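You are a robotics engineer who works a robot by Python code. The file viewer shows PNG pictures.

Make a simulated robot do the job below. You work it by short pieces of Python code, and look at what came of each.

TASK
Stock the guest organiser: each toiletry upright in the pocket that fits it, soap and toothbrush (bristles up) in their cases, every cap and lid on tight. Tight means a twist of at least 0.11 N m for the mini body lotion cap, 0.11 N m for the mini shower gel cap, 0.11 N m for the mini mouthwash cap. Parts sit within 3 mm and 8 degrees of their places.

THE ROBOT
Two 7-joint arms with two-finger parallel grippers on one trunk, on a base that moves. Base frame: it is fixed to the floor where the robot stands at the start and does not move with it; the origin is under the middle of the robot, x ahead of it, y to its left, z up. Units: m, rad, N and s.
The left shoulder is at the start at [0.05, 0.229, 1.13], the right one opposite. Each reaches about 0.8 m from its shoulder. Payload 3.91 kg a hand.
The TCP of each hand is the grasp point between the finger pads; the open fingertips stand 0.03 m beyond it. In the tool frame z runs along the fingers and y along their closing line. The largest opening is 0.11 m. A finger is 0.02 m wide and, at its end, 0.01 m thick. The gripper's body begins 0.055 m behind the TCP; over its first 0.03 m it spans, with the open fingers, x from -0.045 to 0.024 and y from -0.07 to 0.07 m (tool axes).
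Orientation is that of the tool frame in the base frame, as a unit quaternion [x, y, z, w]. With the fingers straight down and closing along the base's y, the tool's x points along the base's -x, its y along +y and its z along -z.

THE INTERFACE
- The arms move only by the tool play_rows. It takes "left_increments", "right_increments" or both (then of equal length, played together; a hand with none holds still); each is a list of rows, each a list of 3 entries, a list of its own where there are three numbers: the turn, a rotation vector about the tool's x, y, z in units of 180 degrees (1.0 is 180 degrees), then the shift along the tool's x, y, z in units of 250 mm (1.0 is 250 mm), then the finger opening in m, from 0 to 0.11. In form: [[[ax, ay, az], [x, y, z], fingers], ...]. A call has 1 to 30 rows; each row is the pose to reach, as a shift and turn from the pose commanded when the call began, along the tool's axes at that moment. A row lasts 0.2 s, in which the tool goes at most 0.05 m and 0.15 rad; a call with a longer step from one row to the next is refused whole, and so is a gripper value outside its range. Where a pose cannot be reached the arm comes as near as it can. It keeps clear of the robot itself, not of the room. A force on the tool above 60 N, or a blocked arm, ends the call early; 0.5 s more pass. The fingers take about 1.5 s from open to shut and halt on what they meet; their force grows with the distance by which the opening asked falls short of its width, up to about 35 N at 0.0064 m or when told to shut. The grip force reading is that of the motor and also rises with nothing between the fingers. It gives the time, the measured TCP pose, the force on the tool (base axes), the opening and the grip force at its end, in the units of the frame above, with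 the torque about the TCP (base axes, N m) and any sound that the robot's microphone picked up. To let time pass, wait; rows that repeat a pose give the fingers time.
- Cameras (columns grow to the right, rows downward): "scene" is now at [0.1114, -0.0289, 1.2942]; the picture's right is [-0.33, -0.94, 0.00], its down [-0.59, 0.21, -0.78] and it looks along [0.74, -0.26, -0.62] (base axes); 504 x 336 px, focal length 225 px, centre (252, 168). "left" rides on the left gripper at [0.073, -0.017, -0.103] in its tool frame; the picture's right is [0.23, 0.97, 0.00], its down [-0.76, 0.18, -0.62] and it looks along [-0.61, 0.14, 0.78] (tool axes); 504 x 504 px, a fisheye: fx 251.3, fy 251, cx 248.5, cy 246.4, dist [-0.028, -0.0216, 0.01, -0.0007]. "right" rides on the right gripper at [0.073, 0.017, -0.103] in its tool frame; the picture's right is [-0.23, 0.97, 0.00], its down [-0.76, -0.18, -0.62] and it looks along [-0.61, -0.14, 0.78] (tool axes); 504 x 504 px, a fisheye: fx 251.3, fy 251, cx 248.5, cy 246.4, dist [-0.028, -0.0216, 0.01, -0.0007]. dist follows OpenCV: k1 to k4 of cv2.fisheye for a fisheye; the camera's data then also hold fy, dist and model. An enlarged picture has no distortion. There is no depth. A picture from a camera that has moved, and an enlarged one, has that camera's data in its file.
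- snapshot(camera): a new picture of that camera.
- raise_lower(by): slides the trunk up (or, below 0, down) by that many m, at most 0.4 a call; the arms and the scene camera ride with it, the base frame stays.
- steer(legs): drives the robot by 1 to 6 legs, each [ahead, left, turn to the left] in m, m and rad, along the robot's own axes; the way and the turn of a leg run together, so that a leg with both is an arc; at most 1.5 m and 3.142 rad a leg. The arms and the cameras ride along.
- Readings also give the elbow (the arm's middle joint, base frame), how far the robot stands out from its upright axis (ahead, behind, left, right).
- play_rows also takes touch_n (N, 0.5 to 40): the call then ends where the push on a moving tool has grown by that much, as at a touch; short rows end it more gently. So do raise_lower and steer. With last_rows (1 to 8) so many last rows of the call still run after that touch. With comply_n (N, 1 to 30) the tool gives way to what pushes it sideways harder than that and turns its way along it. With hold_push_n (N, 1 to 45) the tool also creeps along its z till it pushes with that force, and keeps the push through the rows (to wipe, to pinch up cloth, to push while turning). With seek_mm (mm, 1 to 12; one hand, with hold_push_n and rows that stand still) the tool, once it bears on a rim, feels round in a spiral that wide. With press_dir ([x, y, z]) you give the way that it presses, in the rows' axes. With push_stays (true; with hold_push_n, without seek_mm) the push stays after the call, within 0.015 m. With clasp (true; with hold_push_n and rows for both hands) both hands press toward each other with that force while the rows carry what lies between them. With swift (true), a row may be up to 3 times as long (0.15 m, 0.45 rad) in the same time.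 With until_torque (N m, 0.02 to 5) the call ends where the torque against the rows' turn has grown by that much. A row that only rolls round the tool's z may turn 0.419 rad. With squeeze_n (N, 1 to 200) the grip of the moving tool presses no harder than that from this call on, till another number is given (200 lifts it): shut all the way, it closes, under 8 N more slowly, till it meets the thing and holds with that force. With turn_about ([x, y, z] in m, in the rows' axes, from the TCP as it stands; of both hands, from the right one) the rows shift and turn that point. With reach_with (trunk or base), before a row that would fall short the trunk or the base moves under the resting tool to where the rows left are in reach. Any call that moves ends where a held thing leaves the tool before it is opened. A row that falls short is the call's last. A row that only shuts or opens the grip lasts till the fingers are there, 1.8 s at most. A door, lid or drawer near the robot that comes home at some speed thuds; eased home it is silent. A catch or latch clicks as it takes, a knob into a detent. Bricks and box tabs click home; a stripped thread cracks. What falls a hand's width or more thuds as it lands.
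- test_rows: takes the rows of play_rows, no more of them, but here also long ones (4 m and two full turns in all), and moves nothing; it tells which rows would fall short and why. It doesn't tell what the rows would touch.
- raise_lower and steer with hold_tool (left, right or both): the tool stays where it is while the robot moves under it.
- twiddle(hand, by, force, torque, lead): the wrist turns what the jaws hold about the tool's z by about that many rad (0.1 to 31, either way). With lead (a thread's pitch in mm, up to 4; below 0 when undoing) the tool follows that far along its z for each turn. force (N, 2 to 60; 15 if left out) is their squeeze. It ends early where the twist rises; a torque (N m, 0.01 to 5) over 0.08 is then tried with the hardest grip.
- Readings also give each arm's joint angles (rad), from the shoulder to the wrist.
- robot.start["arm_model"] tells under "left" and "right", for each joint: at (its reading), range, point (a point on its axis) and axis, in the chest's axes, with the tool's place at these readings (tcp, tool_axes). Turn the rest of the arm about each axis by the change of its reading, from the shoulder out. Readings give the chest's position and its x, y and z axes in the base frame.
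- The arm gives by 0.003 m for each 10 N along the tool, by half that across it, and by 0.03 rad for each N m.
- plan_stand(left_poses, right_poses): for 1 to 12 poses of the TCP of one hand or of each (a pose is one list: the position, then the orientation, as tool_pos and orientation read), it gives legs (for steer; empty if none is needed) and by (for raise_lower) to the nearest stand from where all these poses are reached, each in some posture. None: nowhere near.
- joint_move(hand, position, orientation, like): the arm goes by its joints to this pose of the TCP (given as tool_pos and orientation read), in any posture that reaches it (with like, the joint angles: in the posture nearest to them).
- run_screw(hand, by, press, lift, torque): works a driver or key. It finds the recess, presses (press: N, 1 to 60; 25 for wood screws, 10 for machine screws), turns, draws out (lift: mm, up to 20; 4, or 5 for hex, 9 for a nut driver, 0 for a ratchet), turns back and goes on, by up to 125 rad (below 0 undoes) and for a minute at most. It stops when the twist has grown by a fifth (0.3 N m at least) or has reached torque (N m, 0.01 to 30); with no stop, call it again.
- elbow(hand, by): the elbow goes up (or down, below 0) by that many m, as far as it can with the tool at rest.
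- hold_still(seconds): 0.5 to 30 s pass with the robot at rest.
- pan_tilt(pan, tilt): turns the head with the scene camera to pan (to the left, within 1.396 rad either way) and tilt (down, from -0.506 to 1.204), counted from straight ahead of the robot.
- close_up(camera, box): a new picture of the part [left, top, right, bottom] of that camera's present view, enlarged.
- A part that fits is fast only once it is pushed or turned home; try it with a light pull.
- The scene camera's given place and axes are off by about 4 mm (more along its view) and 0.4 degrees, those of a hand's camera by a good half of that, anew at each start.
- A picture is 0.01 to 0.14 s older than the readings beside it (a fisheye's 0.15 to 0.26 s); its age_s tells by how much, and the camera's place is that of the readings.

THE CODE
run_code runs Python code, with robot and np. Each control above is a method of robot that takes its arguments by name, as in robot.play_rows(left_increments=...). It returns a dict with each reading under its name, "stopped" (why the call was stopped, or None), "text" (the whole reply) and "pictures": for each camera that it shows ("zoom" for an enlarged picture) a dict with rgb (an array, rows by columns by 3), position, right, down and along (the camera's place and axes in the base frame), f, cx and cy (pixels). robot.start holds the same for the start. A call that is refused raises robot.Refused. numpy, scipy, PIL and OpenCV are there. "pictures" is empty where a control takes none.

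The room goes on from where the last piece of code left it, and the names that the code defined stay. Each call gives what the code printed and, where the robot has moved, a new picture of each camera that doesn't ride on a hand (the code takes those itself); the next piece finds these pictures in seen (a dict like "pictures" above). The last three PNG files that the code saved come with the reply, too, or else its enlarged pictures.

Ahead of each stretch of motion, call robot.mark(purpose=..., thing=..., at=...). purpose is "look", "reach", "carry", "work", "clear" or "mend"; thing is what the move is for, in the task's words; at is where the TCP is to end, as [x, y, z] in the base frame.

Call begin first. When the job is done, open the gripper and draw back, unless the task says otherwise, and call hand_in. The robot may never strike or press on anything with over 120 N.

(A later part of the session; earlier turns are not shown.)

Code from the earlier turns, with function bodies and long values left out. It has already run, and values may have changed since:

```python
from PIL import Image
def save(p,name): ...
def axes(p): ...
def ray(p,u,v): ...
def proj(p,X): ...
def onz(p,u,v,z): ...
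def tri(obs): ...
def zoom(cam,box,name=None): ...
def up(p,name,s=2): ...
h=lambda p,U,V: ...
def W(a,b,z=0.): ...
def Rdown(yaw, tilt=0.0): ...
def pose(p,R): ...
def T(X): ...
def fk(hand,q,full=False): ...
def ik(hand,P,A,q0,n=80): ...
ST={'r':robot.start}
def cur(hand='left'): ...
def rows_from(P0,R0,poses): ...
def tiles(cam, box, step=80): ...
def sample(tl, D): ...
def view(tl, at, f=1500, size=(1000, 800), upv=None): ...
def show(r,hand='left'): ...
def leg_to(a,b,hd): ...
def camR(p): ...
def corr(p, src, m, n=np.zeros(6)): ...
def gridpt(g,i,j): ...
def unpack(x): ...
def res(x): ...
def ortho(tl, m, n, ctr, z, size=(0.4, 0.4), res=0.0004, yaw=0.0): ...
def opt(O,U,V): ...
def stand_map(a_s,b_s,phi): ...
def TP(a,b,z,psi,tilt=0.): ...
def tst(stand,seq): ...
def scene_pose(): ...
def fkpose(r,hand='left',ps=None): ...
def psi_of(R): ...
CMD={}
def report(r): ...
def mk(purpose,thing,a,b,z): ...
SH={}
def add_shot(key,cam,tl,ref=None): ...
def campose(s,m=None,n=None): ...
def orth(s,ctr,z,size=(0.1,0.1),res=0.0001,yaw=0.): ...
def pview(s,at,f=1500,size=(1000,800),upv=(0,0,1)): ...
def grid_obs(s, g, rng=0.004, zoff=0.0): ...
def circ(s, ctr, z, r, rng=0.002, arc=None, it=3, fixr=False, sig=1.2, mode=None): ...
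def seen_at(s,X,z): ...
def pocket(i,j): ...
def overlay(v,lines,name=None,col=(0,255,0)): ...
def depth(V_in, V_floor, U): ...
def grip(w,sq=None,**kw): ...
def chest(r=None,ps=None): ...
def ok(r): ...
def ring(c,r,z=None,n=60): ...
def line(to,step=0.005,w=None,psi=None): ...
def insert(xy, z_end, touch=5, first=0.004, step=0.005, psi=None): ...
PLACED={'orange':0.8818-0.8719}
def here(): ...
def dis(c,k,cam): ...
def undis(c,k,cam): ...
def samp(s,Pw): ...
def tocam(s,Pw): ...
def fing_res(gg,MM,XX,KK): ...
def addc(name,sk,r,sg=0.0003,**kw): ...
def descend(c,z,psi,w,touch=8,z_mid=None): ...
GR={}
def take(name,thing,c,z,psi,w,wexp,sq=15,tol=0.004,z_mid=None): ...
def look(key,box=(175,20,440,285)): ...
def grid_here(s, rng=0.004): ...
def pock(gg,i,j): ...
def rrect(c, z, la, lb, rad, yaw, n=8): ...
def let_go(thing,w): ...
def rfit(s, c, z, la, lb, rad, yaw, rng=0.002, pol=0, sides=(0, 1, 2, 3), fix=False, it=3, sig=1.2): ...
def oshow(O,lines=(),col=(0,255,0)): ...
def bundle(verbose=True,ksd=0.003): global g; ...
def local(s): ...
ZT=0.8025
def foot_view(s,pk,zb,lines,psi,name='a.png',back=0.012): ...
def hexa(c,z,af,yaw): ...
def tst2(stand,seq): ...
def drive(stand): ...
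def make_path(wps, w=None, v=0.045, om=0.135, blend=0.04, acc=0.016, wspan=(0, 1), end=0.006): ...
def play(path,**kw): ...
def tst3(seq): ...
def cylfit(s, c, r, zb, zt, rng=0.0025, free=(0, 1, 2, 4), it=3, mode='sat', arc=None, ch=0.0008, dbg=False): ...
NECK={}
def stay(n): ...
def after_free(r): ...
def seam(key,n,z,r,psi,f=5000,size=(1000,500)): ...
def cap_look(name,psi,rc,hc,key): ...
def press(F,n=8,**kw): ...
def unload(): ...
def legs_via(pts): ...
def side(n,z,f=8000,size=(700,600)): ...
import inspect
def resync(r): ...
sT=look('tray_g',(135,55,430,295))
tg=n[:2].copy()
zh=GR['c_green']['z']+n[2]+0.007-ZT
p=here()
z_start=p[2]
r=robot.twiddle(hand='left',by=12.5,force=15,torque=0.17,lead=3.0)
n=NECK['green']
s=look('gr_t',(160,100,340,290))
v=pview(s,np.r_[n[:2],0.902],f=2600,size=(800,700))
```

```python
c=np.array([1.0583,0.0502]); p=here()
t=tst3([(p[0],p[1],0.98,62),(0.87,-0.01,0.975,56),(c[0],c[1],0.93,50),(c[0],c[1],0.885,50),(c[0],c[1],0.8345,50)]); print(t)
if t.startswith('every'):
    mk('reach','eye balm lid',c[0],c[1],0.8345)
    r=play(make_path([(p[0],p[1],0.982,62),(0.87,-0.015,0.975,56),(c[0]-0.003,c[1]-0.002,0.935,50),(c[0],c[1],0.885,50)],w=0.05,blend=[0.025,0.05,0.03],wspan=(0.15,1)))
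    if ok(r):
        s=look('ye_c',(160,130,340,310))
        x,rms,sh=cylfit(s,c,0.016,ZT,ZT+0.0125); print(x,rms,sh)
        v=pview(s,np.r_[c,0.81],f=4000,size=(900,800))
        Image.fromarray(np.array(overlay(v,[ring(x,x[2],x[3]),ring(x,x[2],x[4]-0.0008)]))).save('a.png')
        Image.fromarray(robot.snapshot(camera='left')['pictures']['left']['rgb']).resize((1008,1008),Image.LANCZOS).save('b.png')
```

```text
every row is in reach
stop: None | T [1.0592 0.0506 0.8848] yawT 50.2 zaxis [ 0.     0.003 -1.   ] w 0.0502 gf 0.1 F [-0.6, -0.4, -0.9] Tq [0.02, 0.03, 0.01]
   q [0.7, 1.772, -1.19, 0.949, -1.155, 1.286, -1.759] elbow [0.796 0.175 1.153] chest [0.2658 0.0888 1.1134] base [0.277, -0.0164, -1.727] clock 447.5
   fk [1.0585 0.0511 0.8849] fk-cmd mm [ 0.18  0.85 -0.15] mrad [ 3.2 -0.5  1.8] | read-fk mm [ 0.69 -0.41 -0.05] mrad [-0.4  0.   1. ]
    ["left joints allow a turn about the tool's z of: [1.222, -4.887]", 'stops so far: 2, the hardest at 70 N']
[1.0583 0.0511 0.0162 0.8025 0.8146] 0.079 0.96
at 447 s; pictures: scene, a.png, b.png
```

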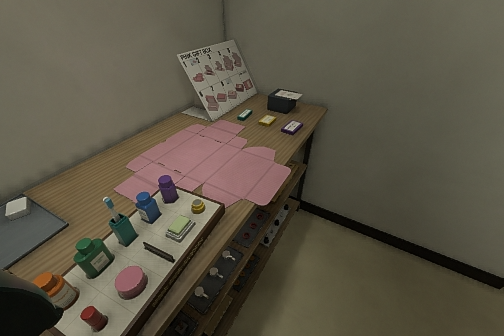

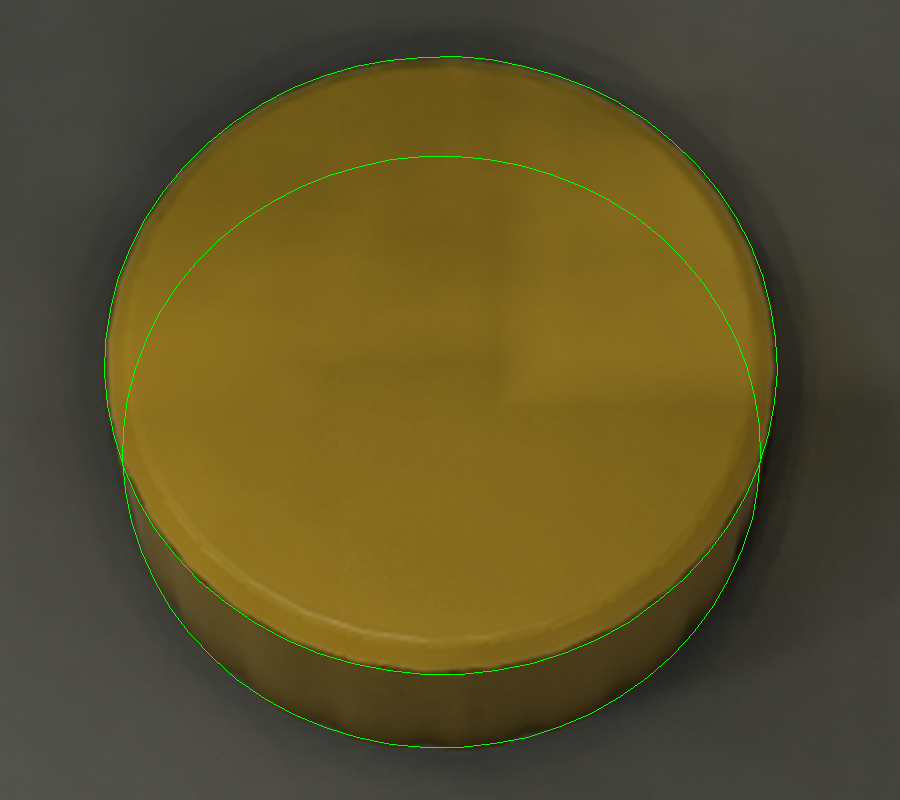

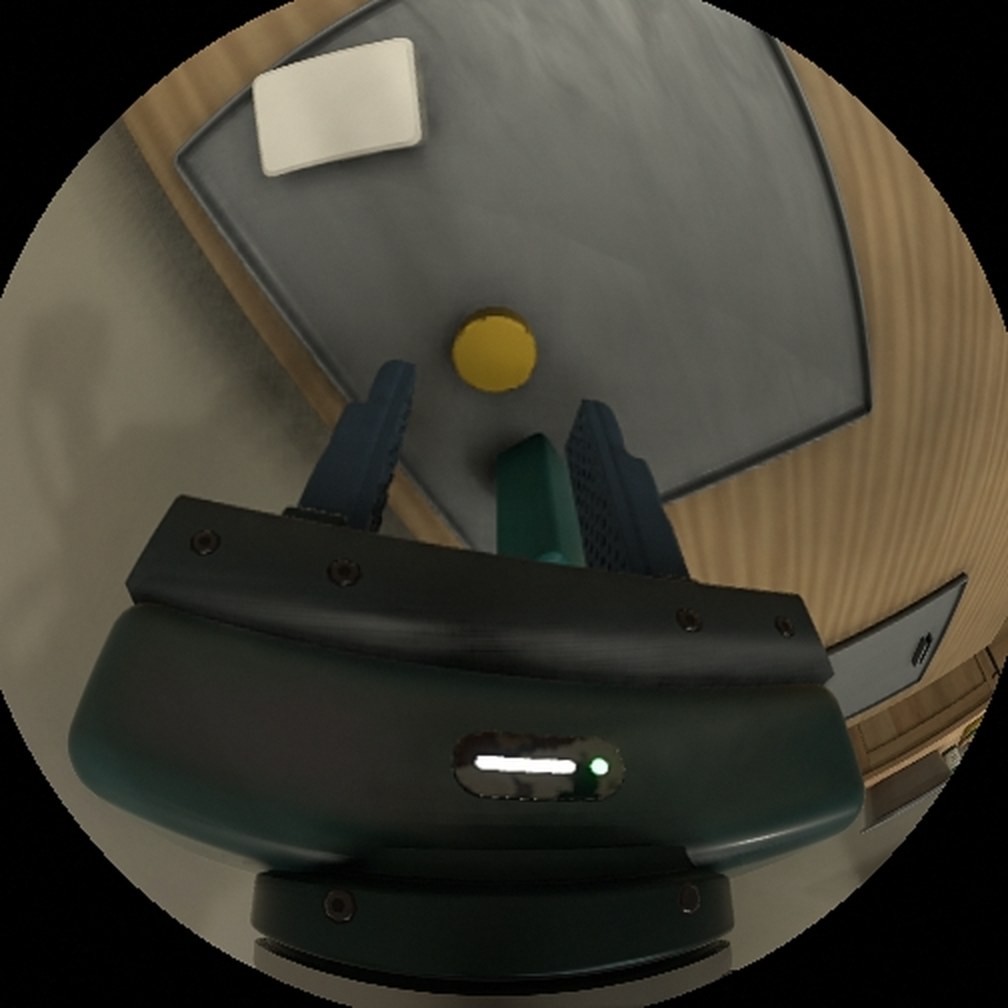

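```python
cY=x.copy()
g=take('c_yel','eye balm lid',cY-np.array([0,0.0004,0,0,0]),0.8345,50,0.05,0.031,sq=30); print(g,GR['c_yel'])
s=look('ye_g',(160,100,340,290))
x2,rms,sh=cylfit(s,cY,0.0161,ZT,ZT+0.0123,free=(0,1)); print(x2,rms,sh, 'off tool mm',((x2[:2]-T(ST['fk'][0])[:2])*1e3).round(2))
v=pview(s,np.r_[cY[:2],0.81],f=3000,size=(900,800))
Image.fromarray(np.array(overlay(v,[ring(x2,x2[2],x2[3]),ring(x2,x2[2],x2[4]-0.0008)]))).save('a.png')
```

```text
stop: None | T [1.0589 0.0524 0.8336] yawT 50.2 zaxis [ 0.002  0.004 -1.   ] w 0.0502 gf 0.0 F [-0.3, 0.0, 0.0] Tq [0.01, -0.02, 0.01]
   q [0.667, 1.7, -1.295, 0.902, -1.075, 1.166, -1.792] elbow [0.804 0.163 1.134] chest [0.2658 0.0888 1.1134] base [0.277, -0.0164, -1.727] clock 449.9
   fk [1.0586 0.0513 0.834 ] fk-cmd mm [ 0.32  0.6  -0.51] mrad [ 2.5 -1.9  3.3] | read-fk mm [ 0.36  1.11 -0.39] mrad [ 1.4 -0.2 -0.5]
    ["left joints allow a turn about the tool's z of: [1.222, -4.712]", 'stops so far: 2, the hardest at 70 N']
stop: None | T [1.0588 0.0523 0.8339] yawT 50.2 zaxis [ 0.002  0.004 -1.   ] w 0.0308 gf 27.7 F [0.6, -0.1, 0.6] Tq [0.03, -0.05, 0.02]
   q [0.667, 1.702, -1.295, 0.904, -1.075, 1.166, -1.792] elbow [0.804 0.163 1.134] chest [0.2658 0.0888 1.1134] base [0.277, -0.0164, -1.727] clock 451.0
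   fk [1.0585 0.0516 0.8345] fk-cmd mm [ 0.22  0.92 -0.  ] mrad [ 2.7 -2.2  2.9] | read-fk mm [ 0.35  0.76 -0.6 ] mrad [ 1.3  0.1 -0.1]
    ["left joints allow a turn about the tool's z of: [1.222, -4.712]", 'stops so far: 2, the hardest at 70 N']
True {'P': array([ 1.0055, -0.3347,  0.8345]), 'R': Rotation.from_matrix(array([[-0.8749, -0.4843,  0.003 ],
                            [-0.4843,  0.8749,  0.0017],
                            [-0.0034,  0.    , -1.    ]])), 'c': array([1.0583, 0.0507, 0.0162, 0.8025, 0.8146]), 'w': 0.0308, 'z': np.float64(0.8344959872429727)}
[1.0583 0.0518 0.0161 0.8025 0.8148] 0.136 0.8 off tool mm [-0.16  0.2 ]
at 451 s; pictures: scene, a.png
```

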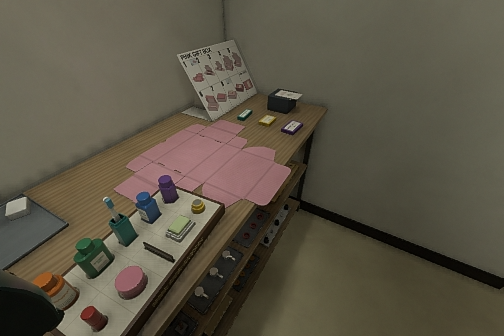

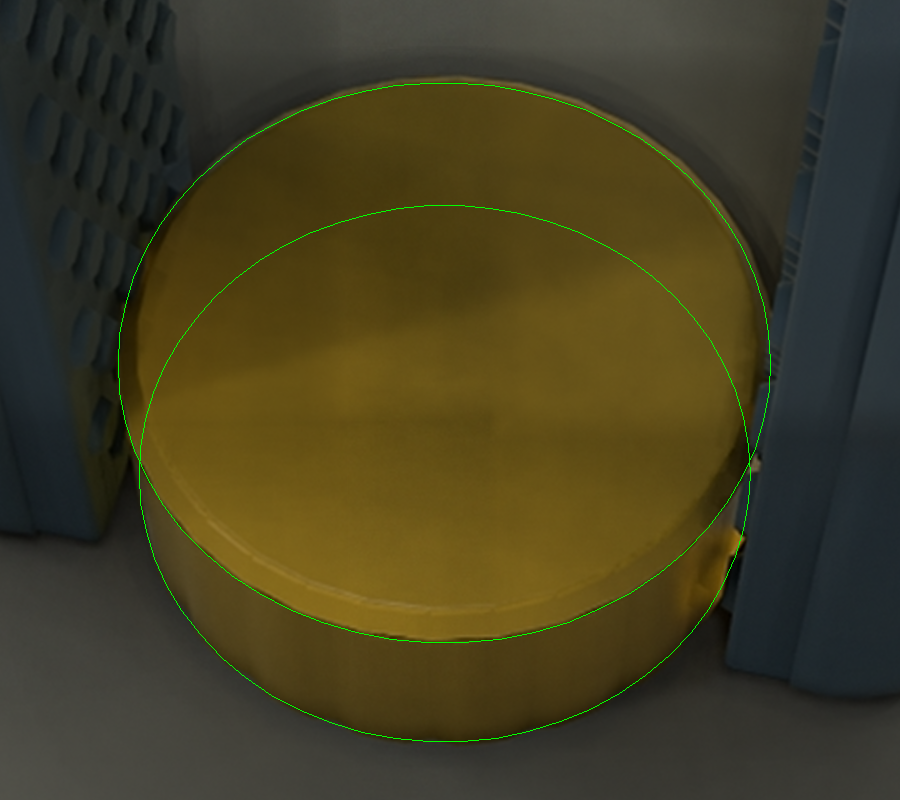

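```python
n=NECK['yel']; tg=n[:2].copy(); zh=GR['c_yel']['z']+n[2]+0.007-ZT
mk('carry','eye balm lid',tg[0],tg[1],zh-0.016)
p=here()
r=play(make_path([(p[0]-0.002,p[1]-0.002,0.90,50),(0.79,-0.26,0.972,50),(tg[0],tg[1],0.965,49),(tg[0],tg[1],zh,49)],blend=[0.04,0.06,0.035]))
if ok(r): s,sS,zb=cap_look('yel',49,0.0161,0.0123,'ye_h')
```

```text
stop: None | T [ 0.6275 -0.2887  0.8966] yawT 49.2 zaxis [ 0.002  0.001 -1.   ] w 0.0308 gf 27.6 F [-0.8, -0.1, -0.5] Tq [-0.04, -0.01, -0.02]
   q [1.176, 0.979, -1.154, 1.852, -1.758, 1.714, -0.112] elbow [ 0.781 -0.031  1.048] chest [0.2659 0.0889 1.1129] base [0.277, -0.0164, -1.727] clock 454.9
   fk [ 0.6273 -0.2879  0.8956] fk-cmd mm [ 0.97  0.17 -1.34] mrad [ 3.7 -3.2  1.5] | read-fk mm [ 0.22 -0.88  0.97] mrad [-2.6  1.6  2.2]
    ["left joints allow a turn about the tool's z of: [2.793, -3.142]", 'stops so far: 2, the hardest at 70 N']
tool [ 0.6273 -0.2879  0.8956] neck [ 0.6263 -0.288   0.858 ] cap bottom z 0.8636355367411075
at 455 s; pictures: scene, a.png
```

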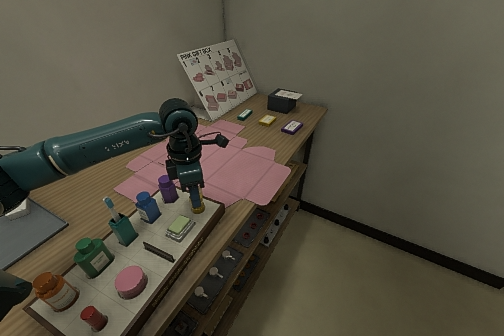

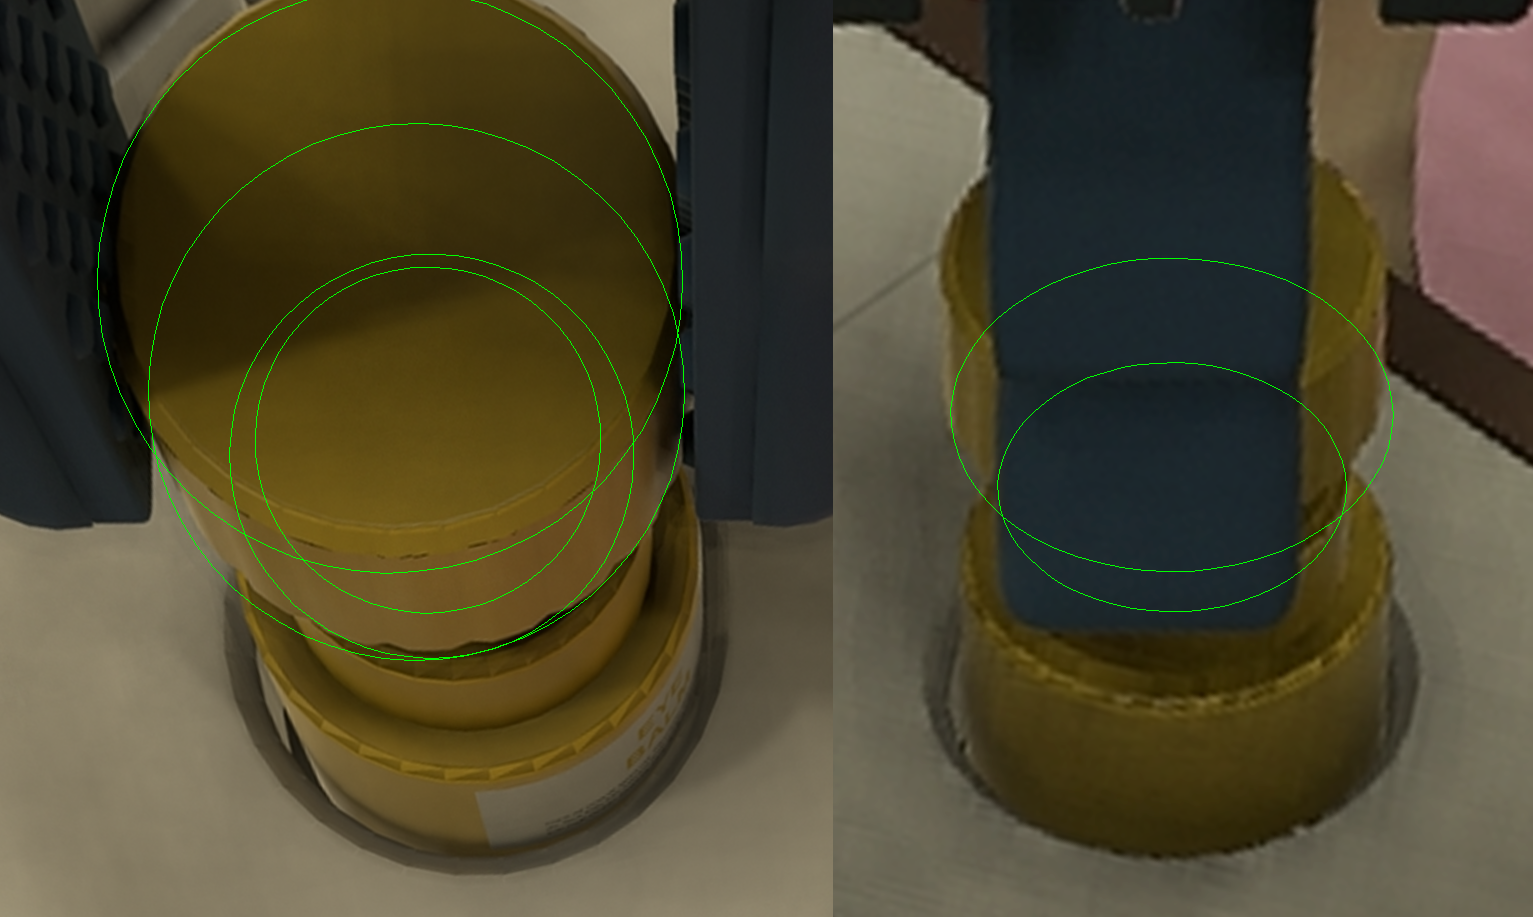

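```python
p=here()
r=insert((p[0]-0.0009,p[1]-0.0006),0.8785,touch=5,first=0.002,step=0.004)
print('below neck top mm',(NECK['yel'][2]-(ZT+T(ST['fk'][0])[2]-GR['c_yel']['z']))*1e3)
s,sS,zb=cap_look('yel',49,0.0161,0.0123,'ye_i')
```

```text
stop: stopped in row 6 (left hand): the force on the tool changed by as much as was asked; the commanded pose now lies on the row's line, as far along as the tool got | T [ 0.6245 -0.2887  0.8811] yawT 49.2 zaxis [ 0.002  0.001 -1.   ] w 0.0308 gf 27.7 F [0.9, 0.8, 1.3] Tq [-0.01, -0.03, 0.02]
   q [1.148, 0.974, -1.166, 1.847, -1.784, 1.682, -0.112] elbow [ 0.775 -0.032  1.042] chest [0.2658 0.0888 1.1129] base [0.277, -0.0164, -1.727] clock 457.1
   fk [ 0.6253 -0.2886  0.8806] fk-cmd mm [-0.04  0.04  2.07] mrad [ 1.8 -2.7  2.3] | read-fk mm [-0.88 -0.14  0.53] mrad [-0.6  1.1  1.5]
    ["left joints allow a turn about the tool's z of: [2.793, -3.142]", 'stops so far: 2, the hardest at 70 N', "stopped in row 6 (left hand): the force on the tool changed by as much as was asked; the commanded pose now lies on the row's line, as far along as the tool got"]
below neck top mm 9.398993848649063
tool [ 0.6253 -0.2886  0.8806] neck [ 0.6263 -0.288   0.858 ] cap bottom z 0.8485787169883334
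at 457 s; pictures: scene, a.png
```

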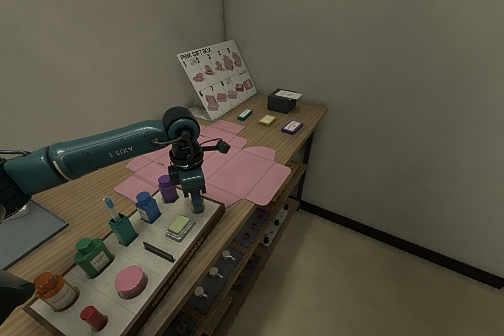

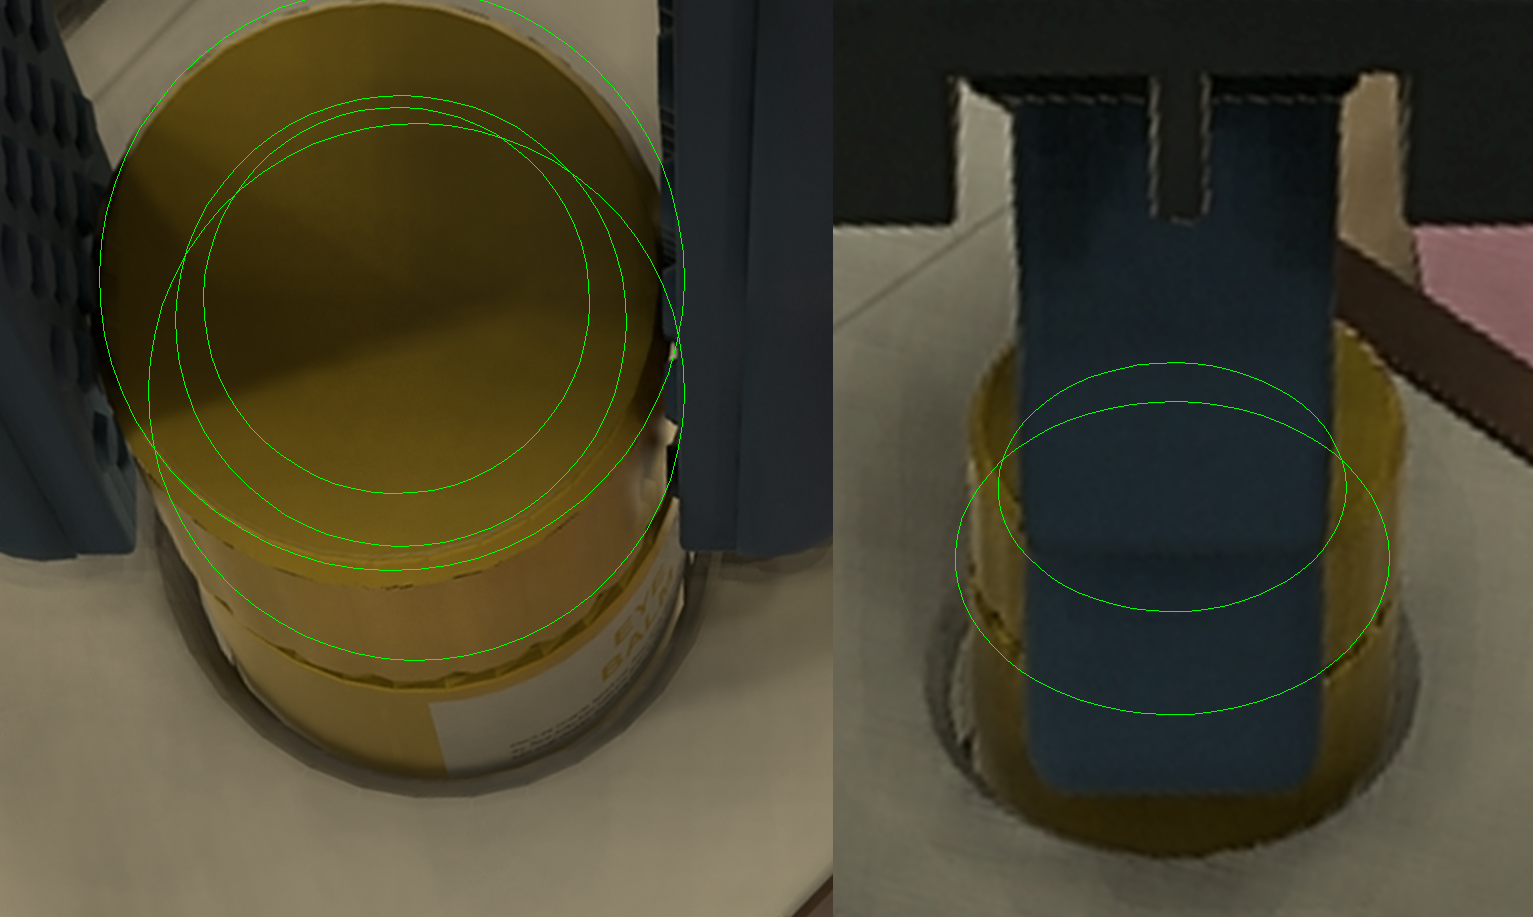

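```python
p=here(); mk('work','eye balm lid',p[0],p[1],p[2]-0.001)
r=press(21)
print('below neck top mm',(NECK['yel'][2]-(ZT+T(ST['fk'][0])[2]-GR['c_yel']['z']))*1e3)
Image.fromarray(np.array(seam('ye_s',NECK['yel'],0.848,0.016,49))).save('a.png')
```

```text
stop: None | T [ 0.6259 -0.2888  0.8792] yawT 49.2 zaxis [ 0.004 -0.009 -1.   ] w 0.0308 gf 27.6 F [4.0, 1.8, 23.5] Tq [0.09, -0.03, -0.05]
   q [1.141, 0.976, -1.166, 1.847, -1.794, 1.67, -0.113] elbow [ 0.779 -0.029  1.042] chest [0.2645 0.0901 1.1123] base [0.277, -0.0164, -1.727] clock 458.9
   fk [ 0.6256 -0.2887  0.8789] fk-cmd mm [ 0.23 -0.11 -1.67] mrad [-8.3 -4.5  4.1] | read-fk mm [ 0.27 -0.07  0.29] mrad [-1.   0.3 -0.4]
    ["left joints allow a turn about the tool's z of: [2.793, -3.142]", 'heard: snap', 'stops so far: 2, the hardest at 70 N']
   mean force [2.3, 1.93, 17.47]
below neck top mm 11.064533143694156
at 459 s; pictures: scene, a.png
```

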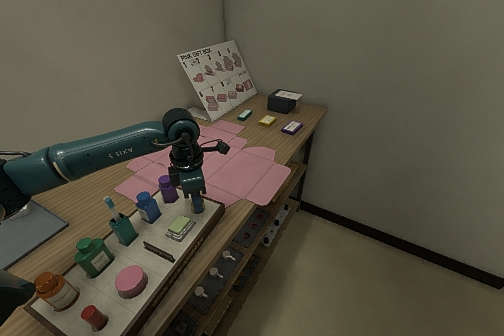

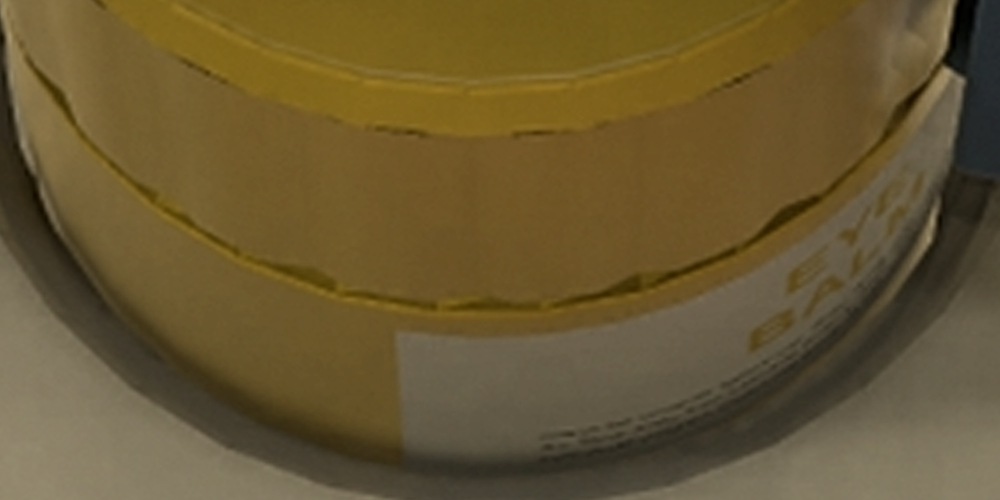

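```python
r=unload(); r=let_go('eye balm lid',0.046)
c=np.array([1.0598,-0.0628]); psiW=67.2
u=np.array([np.cos(np.radians(psiW)),np.sin(np.radians(psiW))]); v_=np.array([-u[1],u[0]])
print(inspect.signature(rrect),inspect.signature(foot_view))
O=orth(sT,c,0.808,size=(0.12,0.12),res=0.00015,yaw=0)
polys=[]
for sg in (1,-1):
    q=[c+sg*v_*d+u*e for d,e in ((0.034,-0.01),(0.034,0.01),(0.045,0.01),(0.045,-0.01),(0.034,-0.01))]
    polys.append(np.c_[np.array(q),np.full(5,0.808)])
Image.fromarray(np.array(oshow(O,polys))).save('a.png')
Image.fromarray(robot.snapshot(camera='left')['pictures']['left']['rgb']).resize((1008,1008),Image.LANCZOS).save('b.png')
print(GR['dish'],PLACED.get('dish'),pocket(3,1))
```

```text
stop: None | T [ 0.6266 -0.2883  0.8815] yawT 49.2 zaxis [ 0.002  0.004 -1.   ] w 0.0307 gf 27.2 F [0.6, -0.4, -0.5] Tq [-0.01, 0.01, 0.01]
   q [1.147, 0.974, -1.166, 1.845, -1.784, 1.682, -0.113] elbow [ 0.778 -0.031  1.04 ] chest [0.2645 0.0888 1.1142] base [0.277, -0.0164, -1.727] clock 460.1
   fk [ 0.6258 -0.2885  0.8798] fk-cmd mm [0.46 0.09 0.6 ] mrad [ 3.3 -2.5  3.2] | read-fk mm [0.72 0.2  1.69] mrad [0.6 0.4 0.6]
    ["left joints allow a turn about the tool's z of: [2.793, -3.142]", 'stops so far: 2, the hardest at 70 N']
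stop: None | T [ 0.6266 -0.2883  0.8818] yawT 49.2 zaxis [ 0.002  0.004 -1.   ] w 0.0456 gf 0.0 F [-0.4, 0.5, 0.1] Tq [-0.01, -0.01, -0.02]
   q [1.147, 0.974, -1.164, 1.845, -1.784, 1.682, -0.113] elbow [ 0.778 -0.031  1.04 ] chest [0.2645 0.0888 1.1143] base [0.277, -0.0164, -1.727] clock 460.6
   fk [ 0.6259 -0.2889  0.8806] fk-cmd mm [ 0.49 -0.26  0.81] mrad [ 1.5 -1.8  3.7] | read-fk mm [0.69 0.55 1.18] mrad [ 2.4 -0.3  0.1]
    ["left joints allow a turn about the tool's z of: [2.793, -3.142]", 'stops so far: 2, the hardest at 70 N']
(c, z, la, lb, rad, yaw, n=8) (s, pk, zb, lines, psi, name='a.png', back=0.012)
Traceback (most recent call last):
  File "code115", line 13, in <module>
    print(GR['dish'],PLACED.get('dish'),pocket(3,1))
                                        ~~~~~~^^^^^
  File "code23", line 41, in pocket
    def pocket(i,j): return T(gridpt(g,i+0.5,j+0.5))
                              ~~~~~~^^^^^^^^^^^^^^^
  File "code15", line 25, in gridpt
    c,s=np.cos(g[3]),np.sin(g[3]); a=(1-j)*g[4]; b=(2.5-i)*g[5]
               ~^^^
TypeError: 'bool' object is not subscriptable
at 461 s; pictures: scene, a.png, b.png
```

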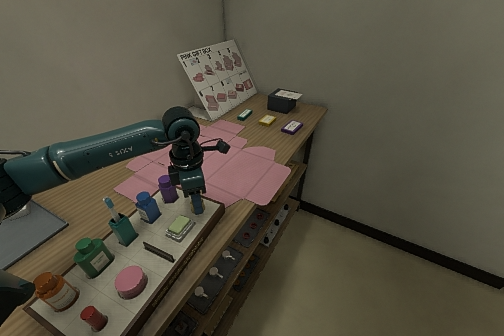

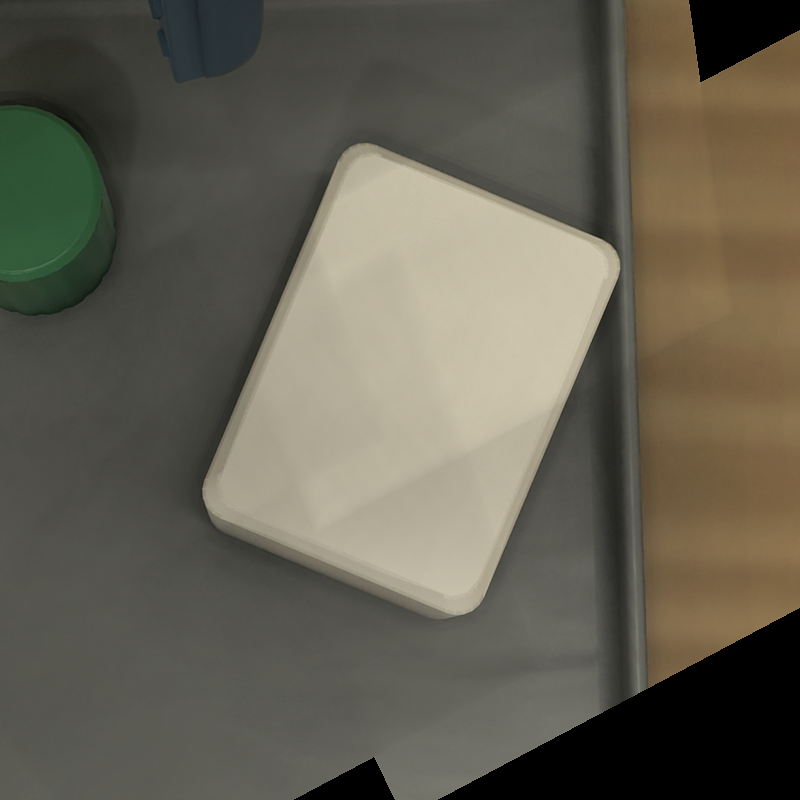

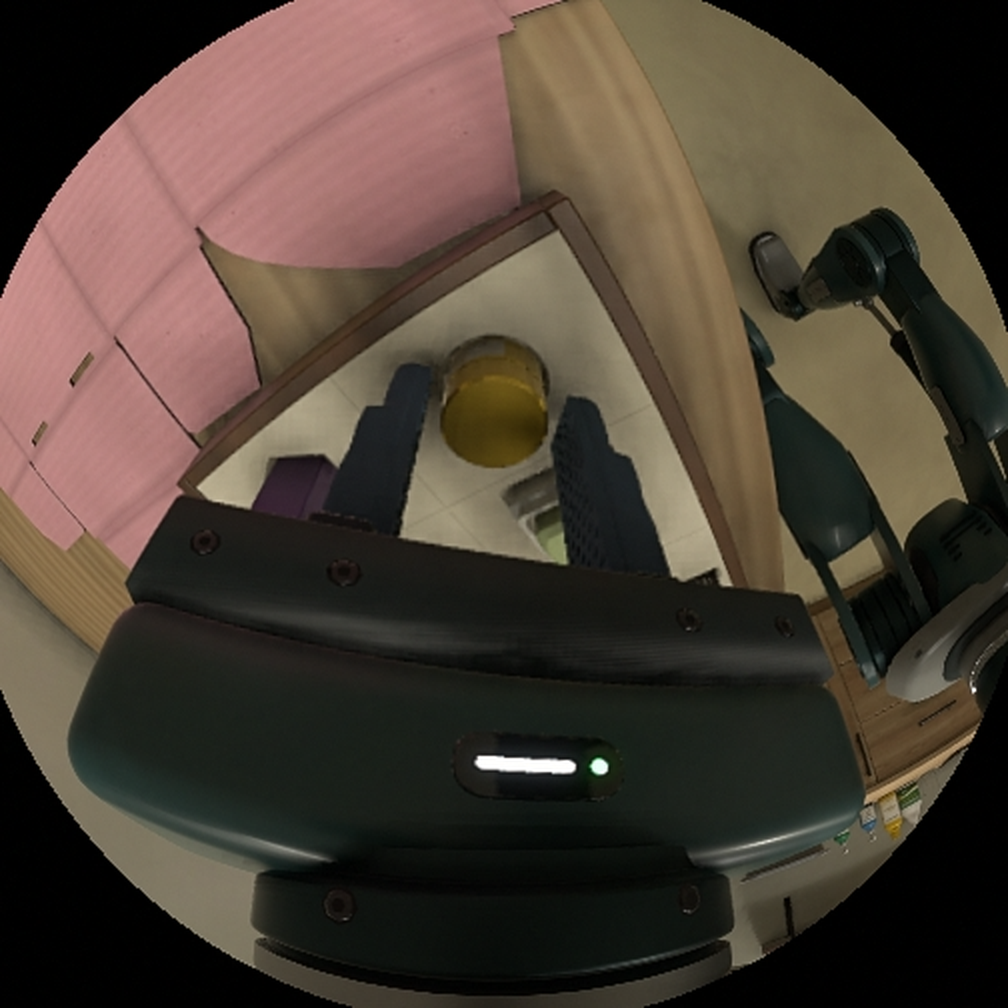

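```python
print(GR['dish']); print(GR['soap'])
c=np.array([1.0598,-0.0628]); p=here()
t=tst3([(p[0],p[1],0.965,50),(0.79,-0.27,0.972,56),(c[0],c[1],0.93,psiW),(c[0],c[1],0.885,psiW),(c[0],c[1],0.836,psiW)]); print(t)
if t.startswith('every'):
    mk('reach','soap case lid',c[0],c[1],0.836)
    r=play(make_path([(p[0],p[1],0.968,50),(0.79,-0.27,0.972,56),(c[0]-0.003,c[1]-0.002,0.93,psiW),(c[0],c[1],0.885,psiW)],w=0.068,blend=[0.035,0.05,0.03],wspan=(0.2,1)))
    if ok(r):
        s=look('wh_c',(150,110,350,310))
        fw=rfit(s,c,0.8215,0.056,0.042,0.005,-22.8,rng=0.003,pol=-1); print(fw)
        O=orth(s,c,0.8215,size=(0.09,0.09),res=0.0001,yaw=psiW)
        Image.fromarray(np.array(oshow(O,[rrect(fw[0],0.8215,*fw[2],0.004,fw[1])]))).save('a.png')
        Image.fromarray(robot.snapshot(camera='left')['pictures']['left']['rgb']).resize((1008,1008),Image.LANCZOS).save('b.png')
        Image.fromarray(np.array(side(np.array([0.620,-0.218]),0.845,f=7000,size=(1100,800)))).save('c.png')
```

```text
{'P': array([0.9861, 0.2433, 0.8431]), 'R': Rotation.from_matrix(array([[-0.1293, -0.9916, -0.0015],
                            [-0.9916,  0.1293, -0.0009],
                            [ 0.0011,  0.0014, -1.    ]])), 'z': np.float64(0.8430814458025745)}
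{'P': array([0.9273, 0.1564, 0.8532]), 'R': Rotation.from_matrix(array([[ 0.0445, -0.999 , -0.005 ],
                            [-0.999 , -0.0445,  0.0004],
                            [-0.0006,  0.005 , -1.    ]])), 'c': array([0.8088, 0.4806, 0.829 ]), 'w': 0.0294, 'z': np.float64(0.8532048592365082)}
every row is in reach
stop: None | T [ 1.0597 -0.0632  0.8853] yawT 67.5 zaxis [ 0.004 -0.001 -1.   ] w 0.0675 gf 0.0 F [-0.1, 0.6, 0.2] Tq [0.0, 0.02, 0.0]
   q [1.058, 1.461, -1.096, 0.771, -1.583, 1.504, -1.309] elbow [0.809 0.105 1.094] chest [0.265  0.0887 1.1126] base [0.277, -0.0164, -1.727] clock 464.3
   fk [ 1.0599 -0.0623  0.8855] fk-cmd mm [0.15 0.51 0.55] mrad [-1.7 -2.8  3.9] | read-fk mm [-0.29 -0.9  -0.25] mrad [ 0.3 -1.4  0.7]
    ["left joints allow a turn about the tool's z of: [1.571, -4.189]", 'stops so far: 2, the hardest at 70 N']
(array([ 1.0592, -0.0635,  0.8215]), -22.67441538149667, array([0.0555, 0.0418]), 0.028, 1.0)
at 464 s; pictures: scene, a.png, b.png, c.png
```

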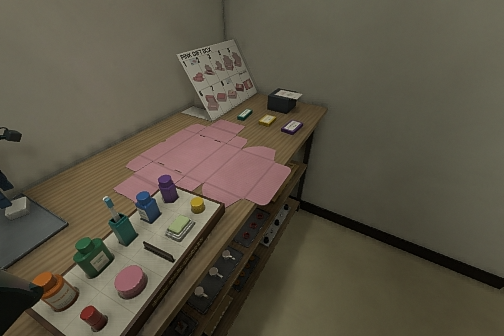

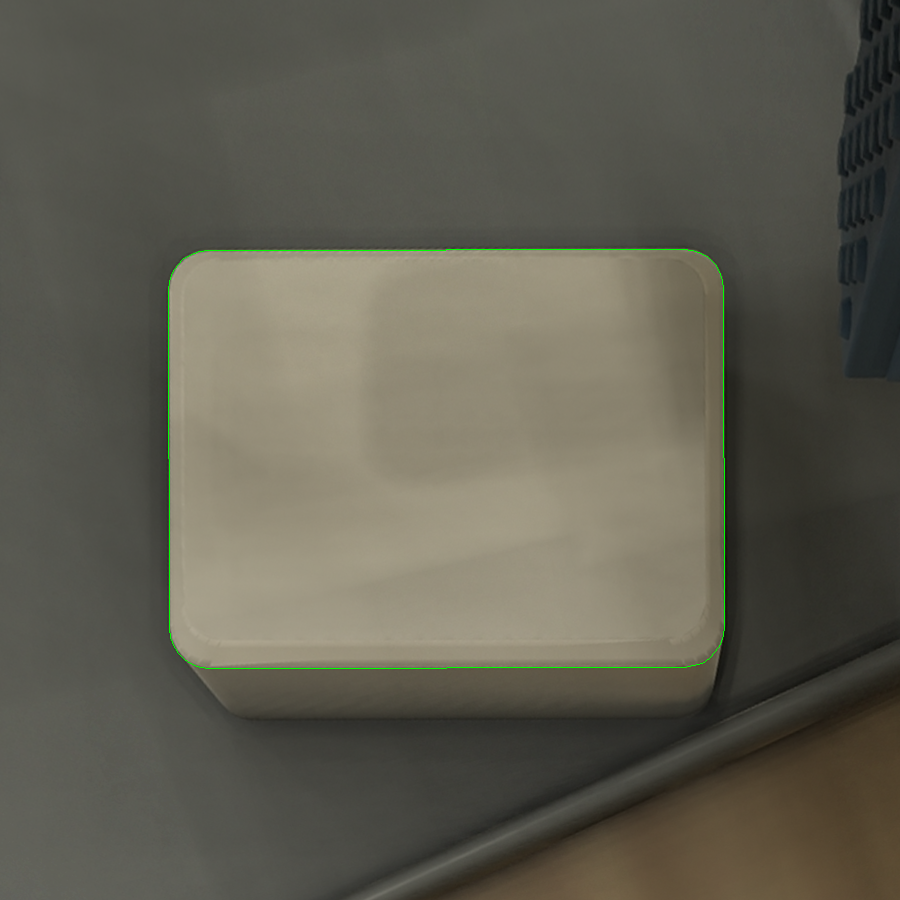

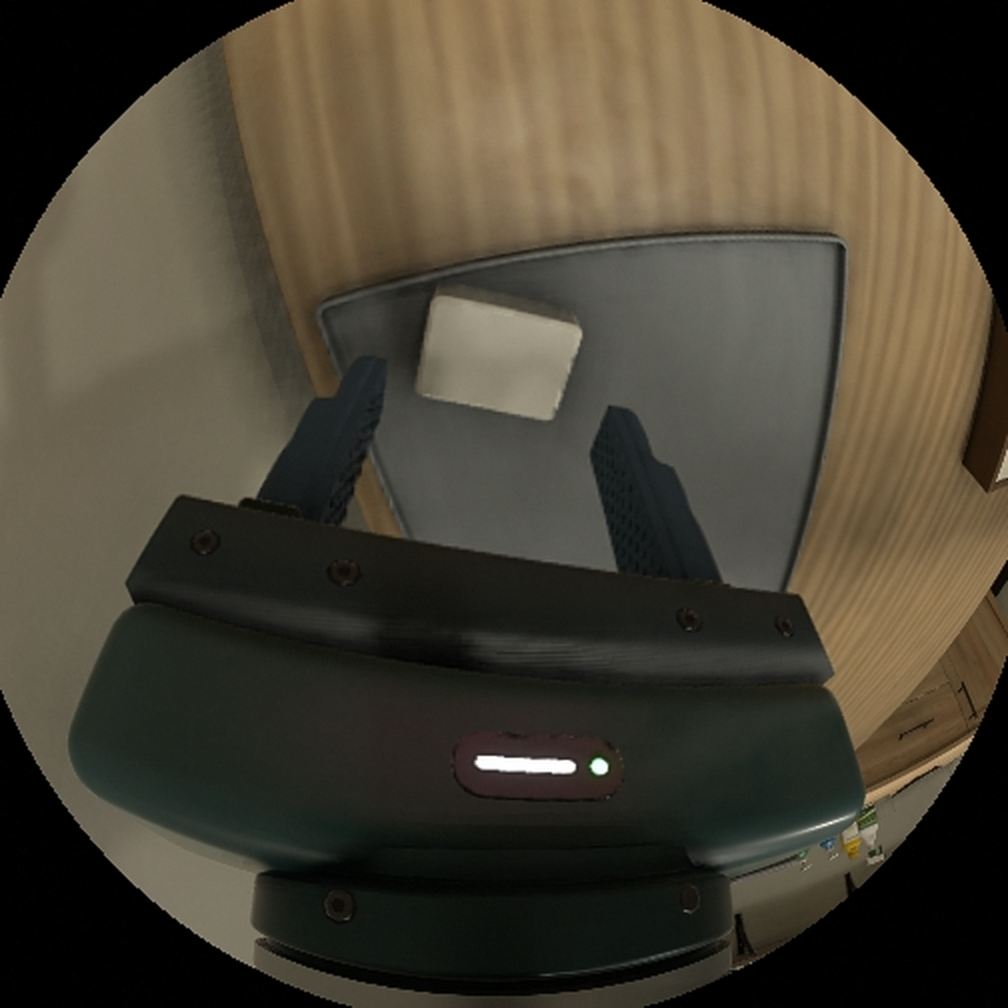

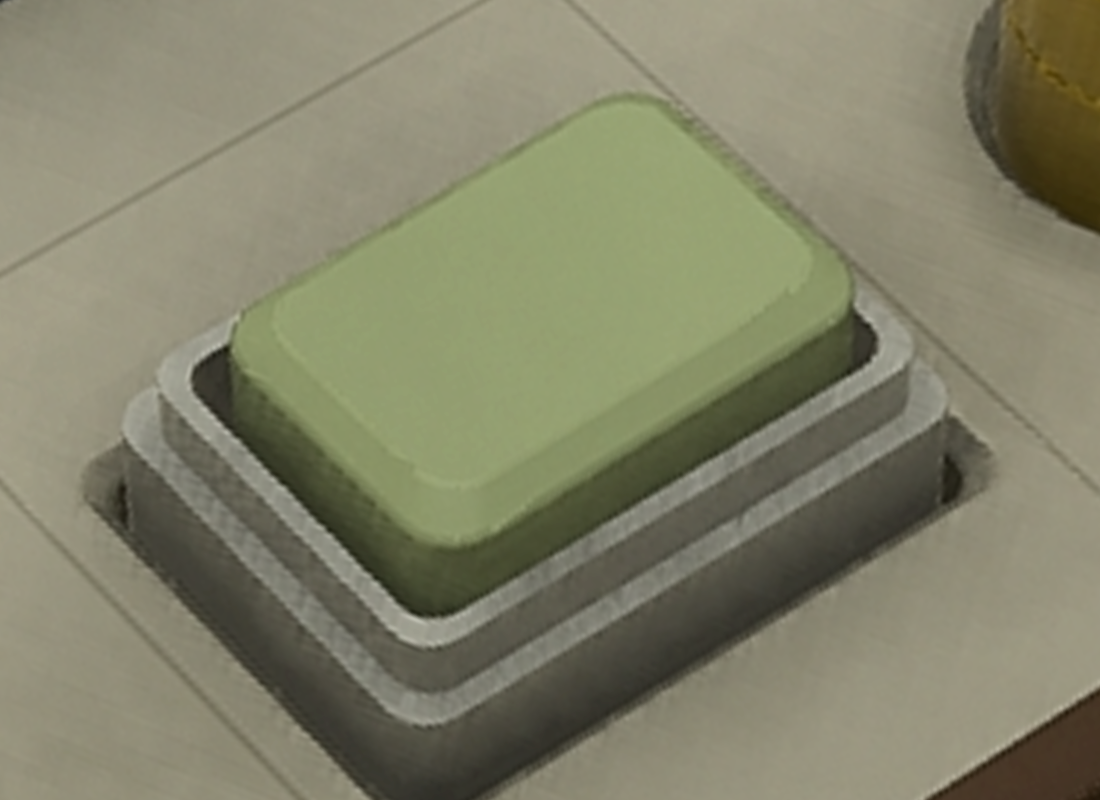

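```python
cW=fw[0].copy()
okg=take('c_white','soap case lid',cW+np.array([-0.0001,-0.0002,0]),0.8358,67.1,0.066,0.0545,sq=32); print(okg,GR['c_white'])
s=look('wh_g',(125,80,375,300))
fw2=rfit(s,cW,0.8215,0.0555,0.0418,0.005,-22.7,rng=0.003,pol=-1,sides=(1,3)); print(fw2)
O=orth(s,cW,0.8215,size=(0.09,0.08),res=0.0001,yaw=67.3)
Image.fromarray(np.array(oshow(O,[rrect(T(ST['fk'][0]),0.8215,0.0555,0.0418,0.004,psi_of(ST['fk'][1])-90)]))).save('a.png')
```

```text
stop: None | T [ 1.0603 -0.0622  0.8364] yawT 67.5 zaxis [ 0.003 -0.003 -1.   ] w 0.0662 gf 0.0 F [0.2, -0.2, 0.3] Tq [-0.03, 0.0, 0.01]
   q [0.941, 1.419, -1.133, 0.723, -1.489, 1.377, -1.332] elbow [0.807 0.096 1.084] chest [0.2651 0.0887 1.1126] base [0.277, -0.0164, -1.727] clock 466.7
   fk [ 1.059  -0.0626  0.8357] fk-cmd mm [-0.06  1.02 -0.13] mrad [-2.3 -2.4  4.3] | read-fk mm [1.33 0.47 0.73] mrad [-0.6 -0.3  2. ]
    ["left joints allow a turn about the tool's z of: [1.571, -4.189]", 'stops so far: 2, the hardest at 70 N']
stop: None | T [ 1.0595 -0.0637  0.8347] yawT 67.0 zaxis [ 0.     0.003 -1.   ] w 0.0548 gf 35.0 F [0.5, -0.1, 0.0] Tq [-0.03, -0.01, -0.01]
   q [0.951, 1.407, -1.131, 0.705, -1.503, 1.388, -1.344] elbow [0.809 0.095 1.077] chest [0.2649 0.0887 1.1126] base [0.277, -0.0164, -1.727] clock 467.7
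   fk [ 1.0597 -0.0634  0.8356] fk-cmd mm [ 0.61  0.28 -0.16] mrad [ 3.9 -0.2 -2.2] | read-fk mm [-0.15 -0.28 -0.94] mrad [-1.   0.2  0.4]
    ["left joints allow a turn about the tool's z of: [1.571, -4.189]", 'stops so far: 2, the hardest at 70 N']
True {'P': array([ 0.965 , -0.4423,  0.8356]), 'R': Rotation.from_matrix(array([[-0.6975, -0.7166,  0.0016],
                            [-0.7166,  0.6975,  0.0035],
                            [-0.0037,  0.0013, -1.    ]])), 'c': array([ 1.0591, -0.0637,  0.8215]), 'w': 0.0548, 'z': np.float64(0.8356408682932853)}
(array([ 1.0598, -0.0619,  0.8215]), -22.856361146541627, array([0.0555, 0.0432]), 0.021, 1.0)
at 468 s; pictures: scene, a.png
```

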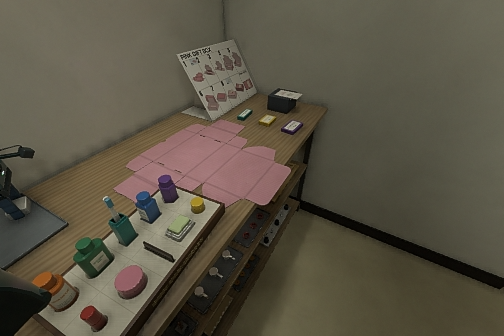

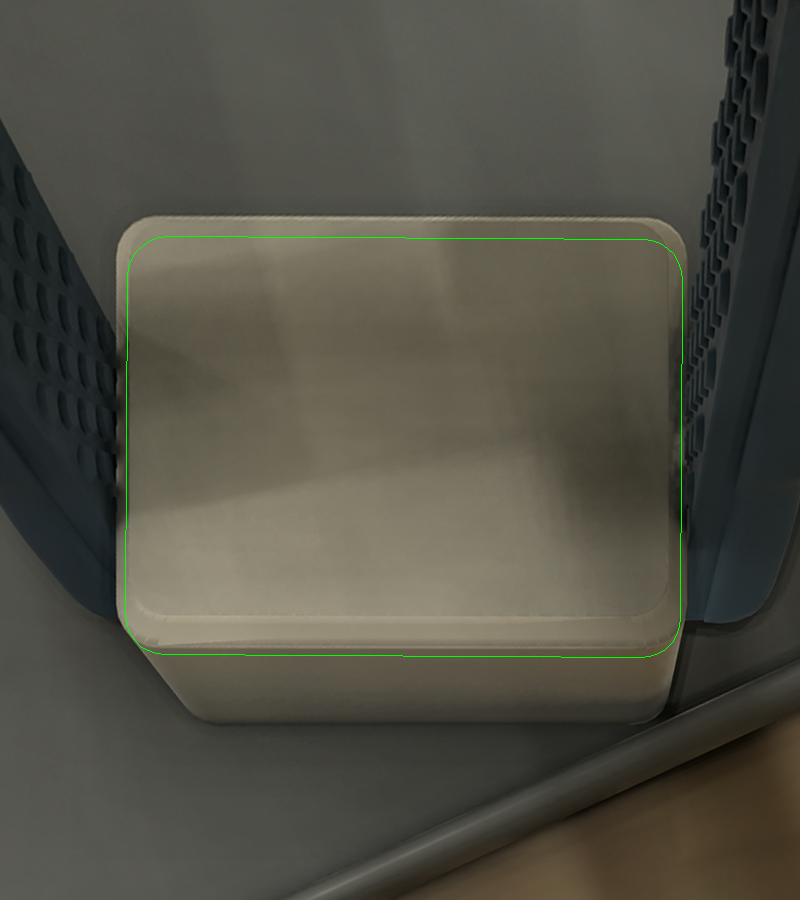

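```python
ims=[]
for k in ('tray_g','wh_c','wh_g'):
    s=SH[k]; print(k,'cam',T(campose(s)[0]))
    O=orth(s,cW+np.array([0.0,-0.015,0]),0.8085,size=(0.1,0.07),res=0.00013,yaw=0); ims.append(oshow(O,[]))
Image.fromarray(np.hstack(ims)).save('a.png')
for z in (0.818,0.820,0.822,0.824):
    print(z)
    for k in ('tray_g','wh_c','wh_g'):
        o=T(campose(SH[k])[0]); 
        base={'tray_g':(np.array([1.0598,-0.0628]),0.0562,0.0422),'wh_c':(np.array([1.0592,-0.0635]),0.0555,0.0418),'wh_g':(np.array([1.0596,-0.0619]),0.0572,0.0432)}[k]
        f=(o[2]-z)/(o[2]-0.8215); print('   ',k,(o[:2]+(base[0]-o[:2])*f).round(4),round(base[1]*f,4),round(base[2]*f,4))
Image.fromarray(np.array(side(cW,0.812,f=7000,size=(1000,700)))).save('b.png')
```

```text
tray_g cam [ 1.0205 -0.0417  0.9922]
wh_c cam [ 1.0466 -0.1369  0.9924]
wh_g cam [ 1.0461 -0.1385  0.9421]
0.818
    tray_g [ 1.0606 -0.0632] 0.0574 0.0431
    wh_c [ 1.0595 -0.062 ] 0.0566 0.0427
    wh_g [ 1.06   -0.0597] 0.0589 0.0445
0.82
    tray_g [ 1.0601 -0.063 ] 0.0567 0.0426
    wh_c [ 1.0593 -0.0629] 0.056 0.0422
    wh_g [ 1.0598 -0.0609] 0.0579 0.0437
0.822
    tray_g [ 1.0597 -0.0627] 0.056 0.0421
    wh_c [ 1.0592 -0.0637] 0.0553 0.0417
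    wh_g [ 1.0595 -0.0622] 0.057 0.043
0.824
    tray_g [ 1.0592 -0.0625] 0.0554 0.0416
    wh_c [ 1.059  -0.0646] 0.0547 0.0412
    wh_g [ 1.0593 -0.0635] 0.056 0.0423
at 468 s; pictures: a.png, b.png
```

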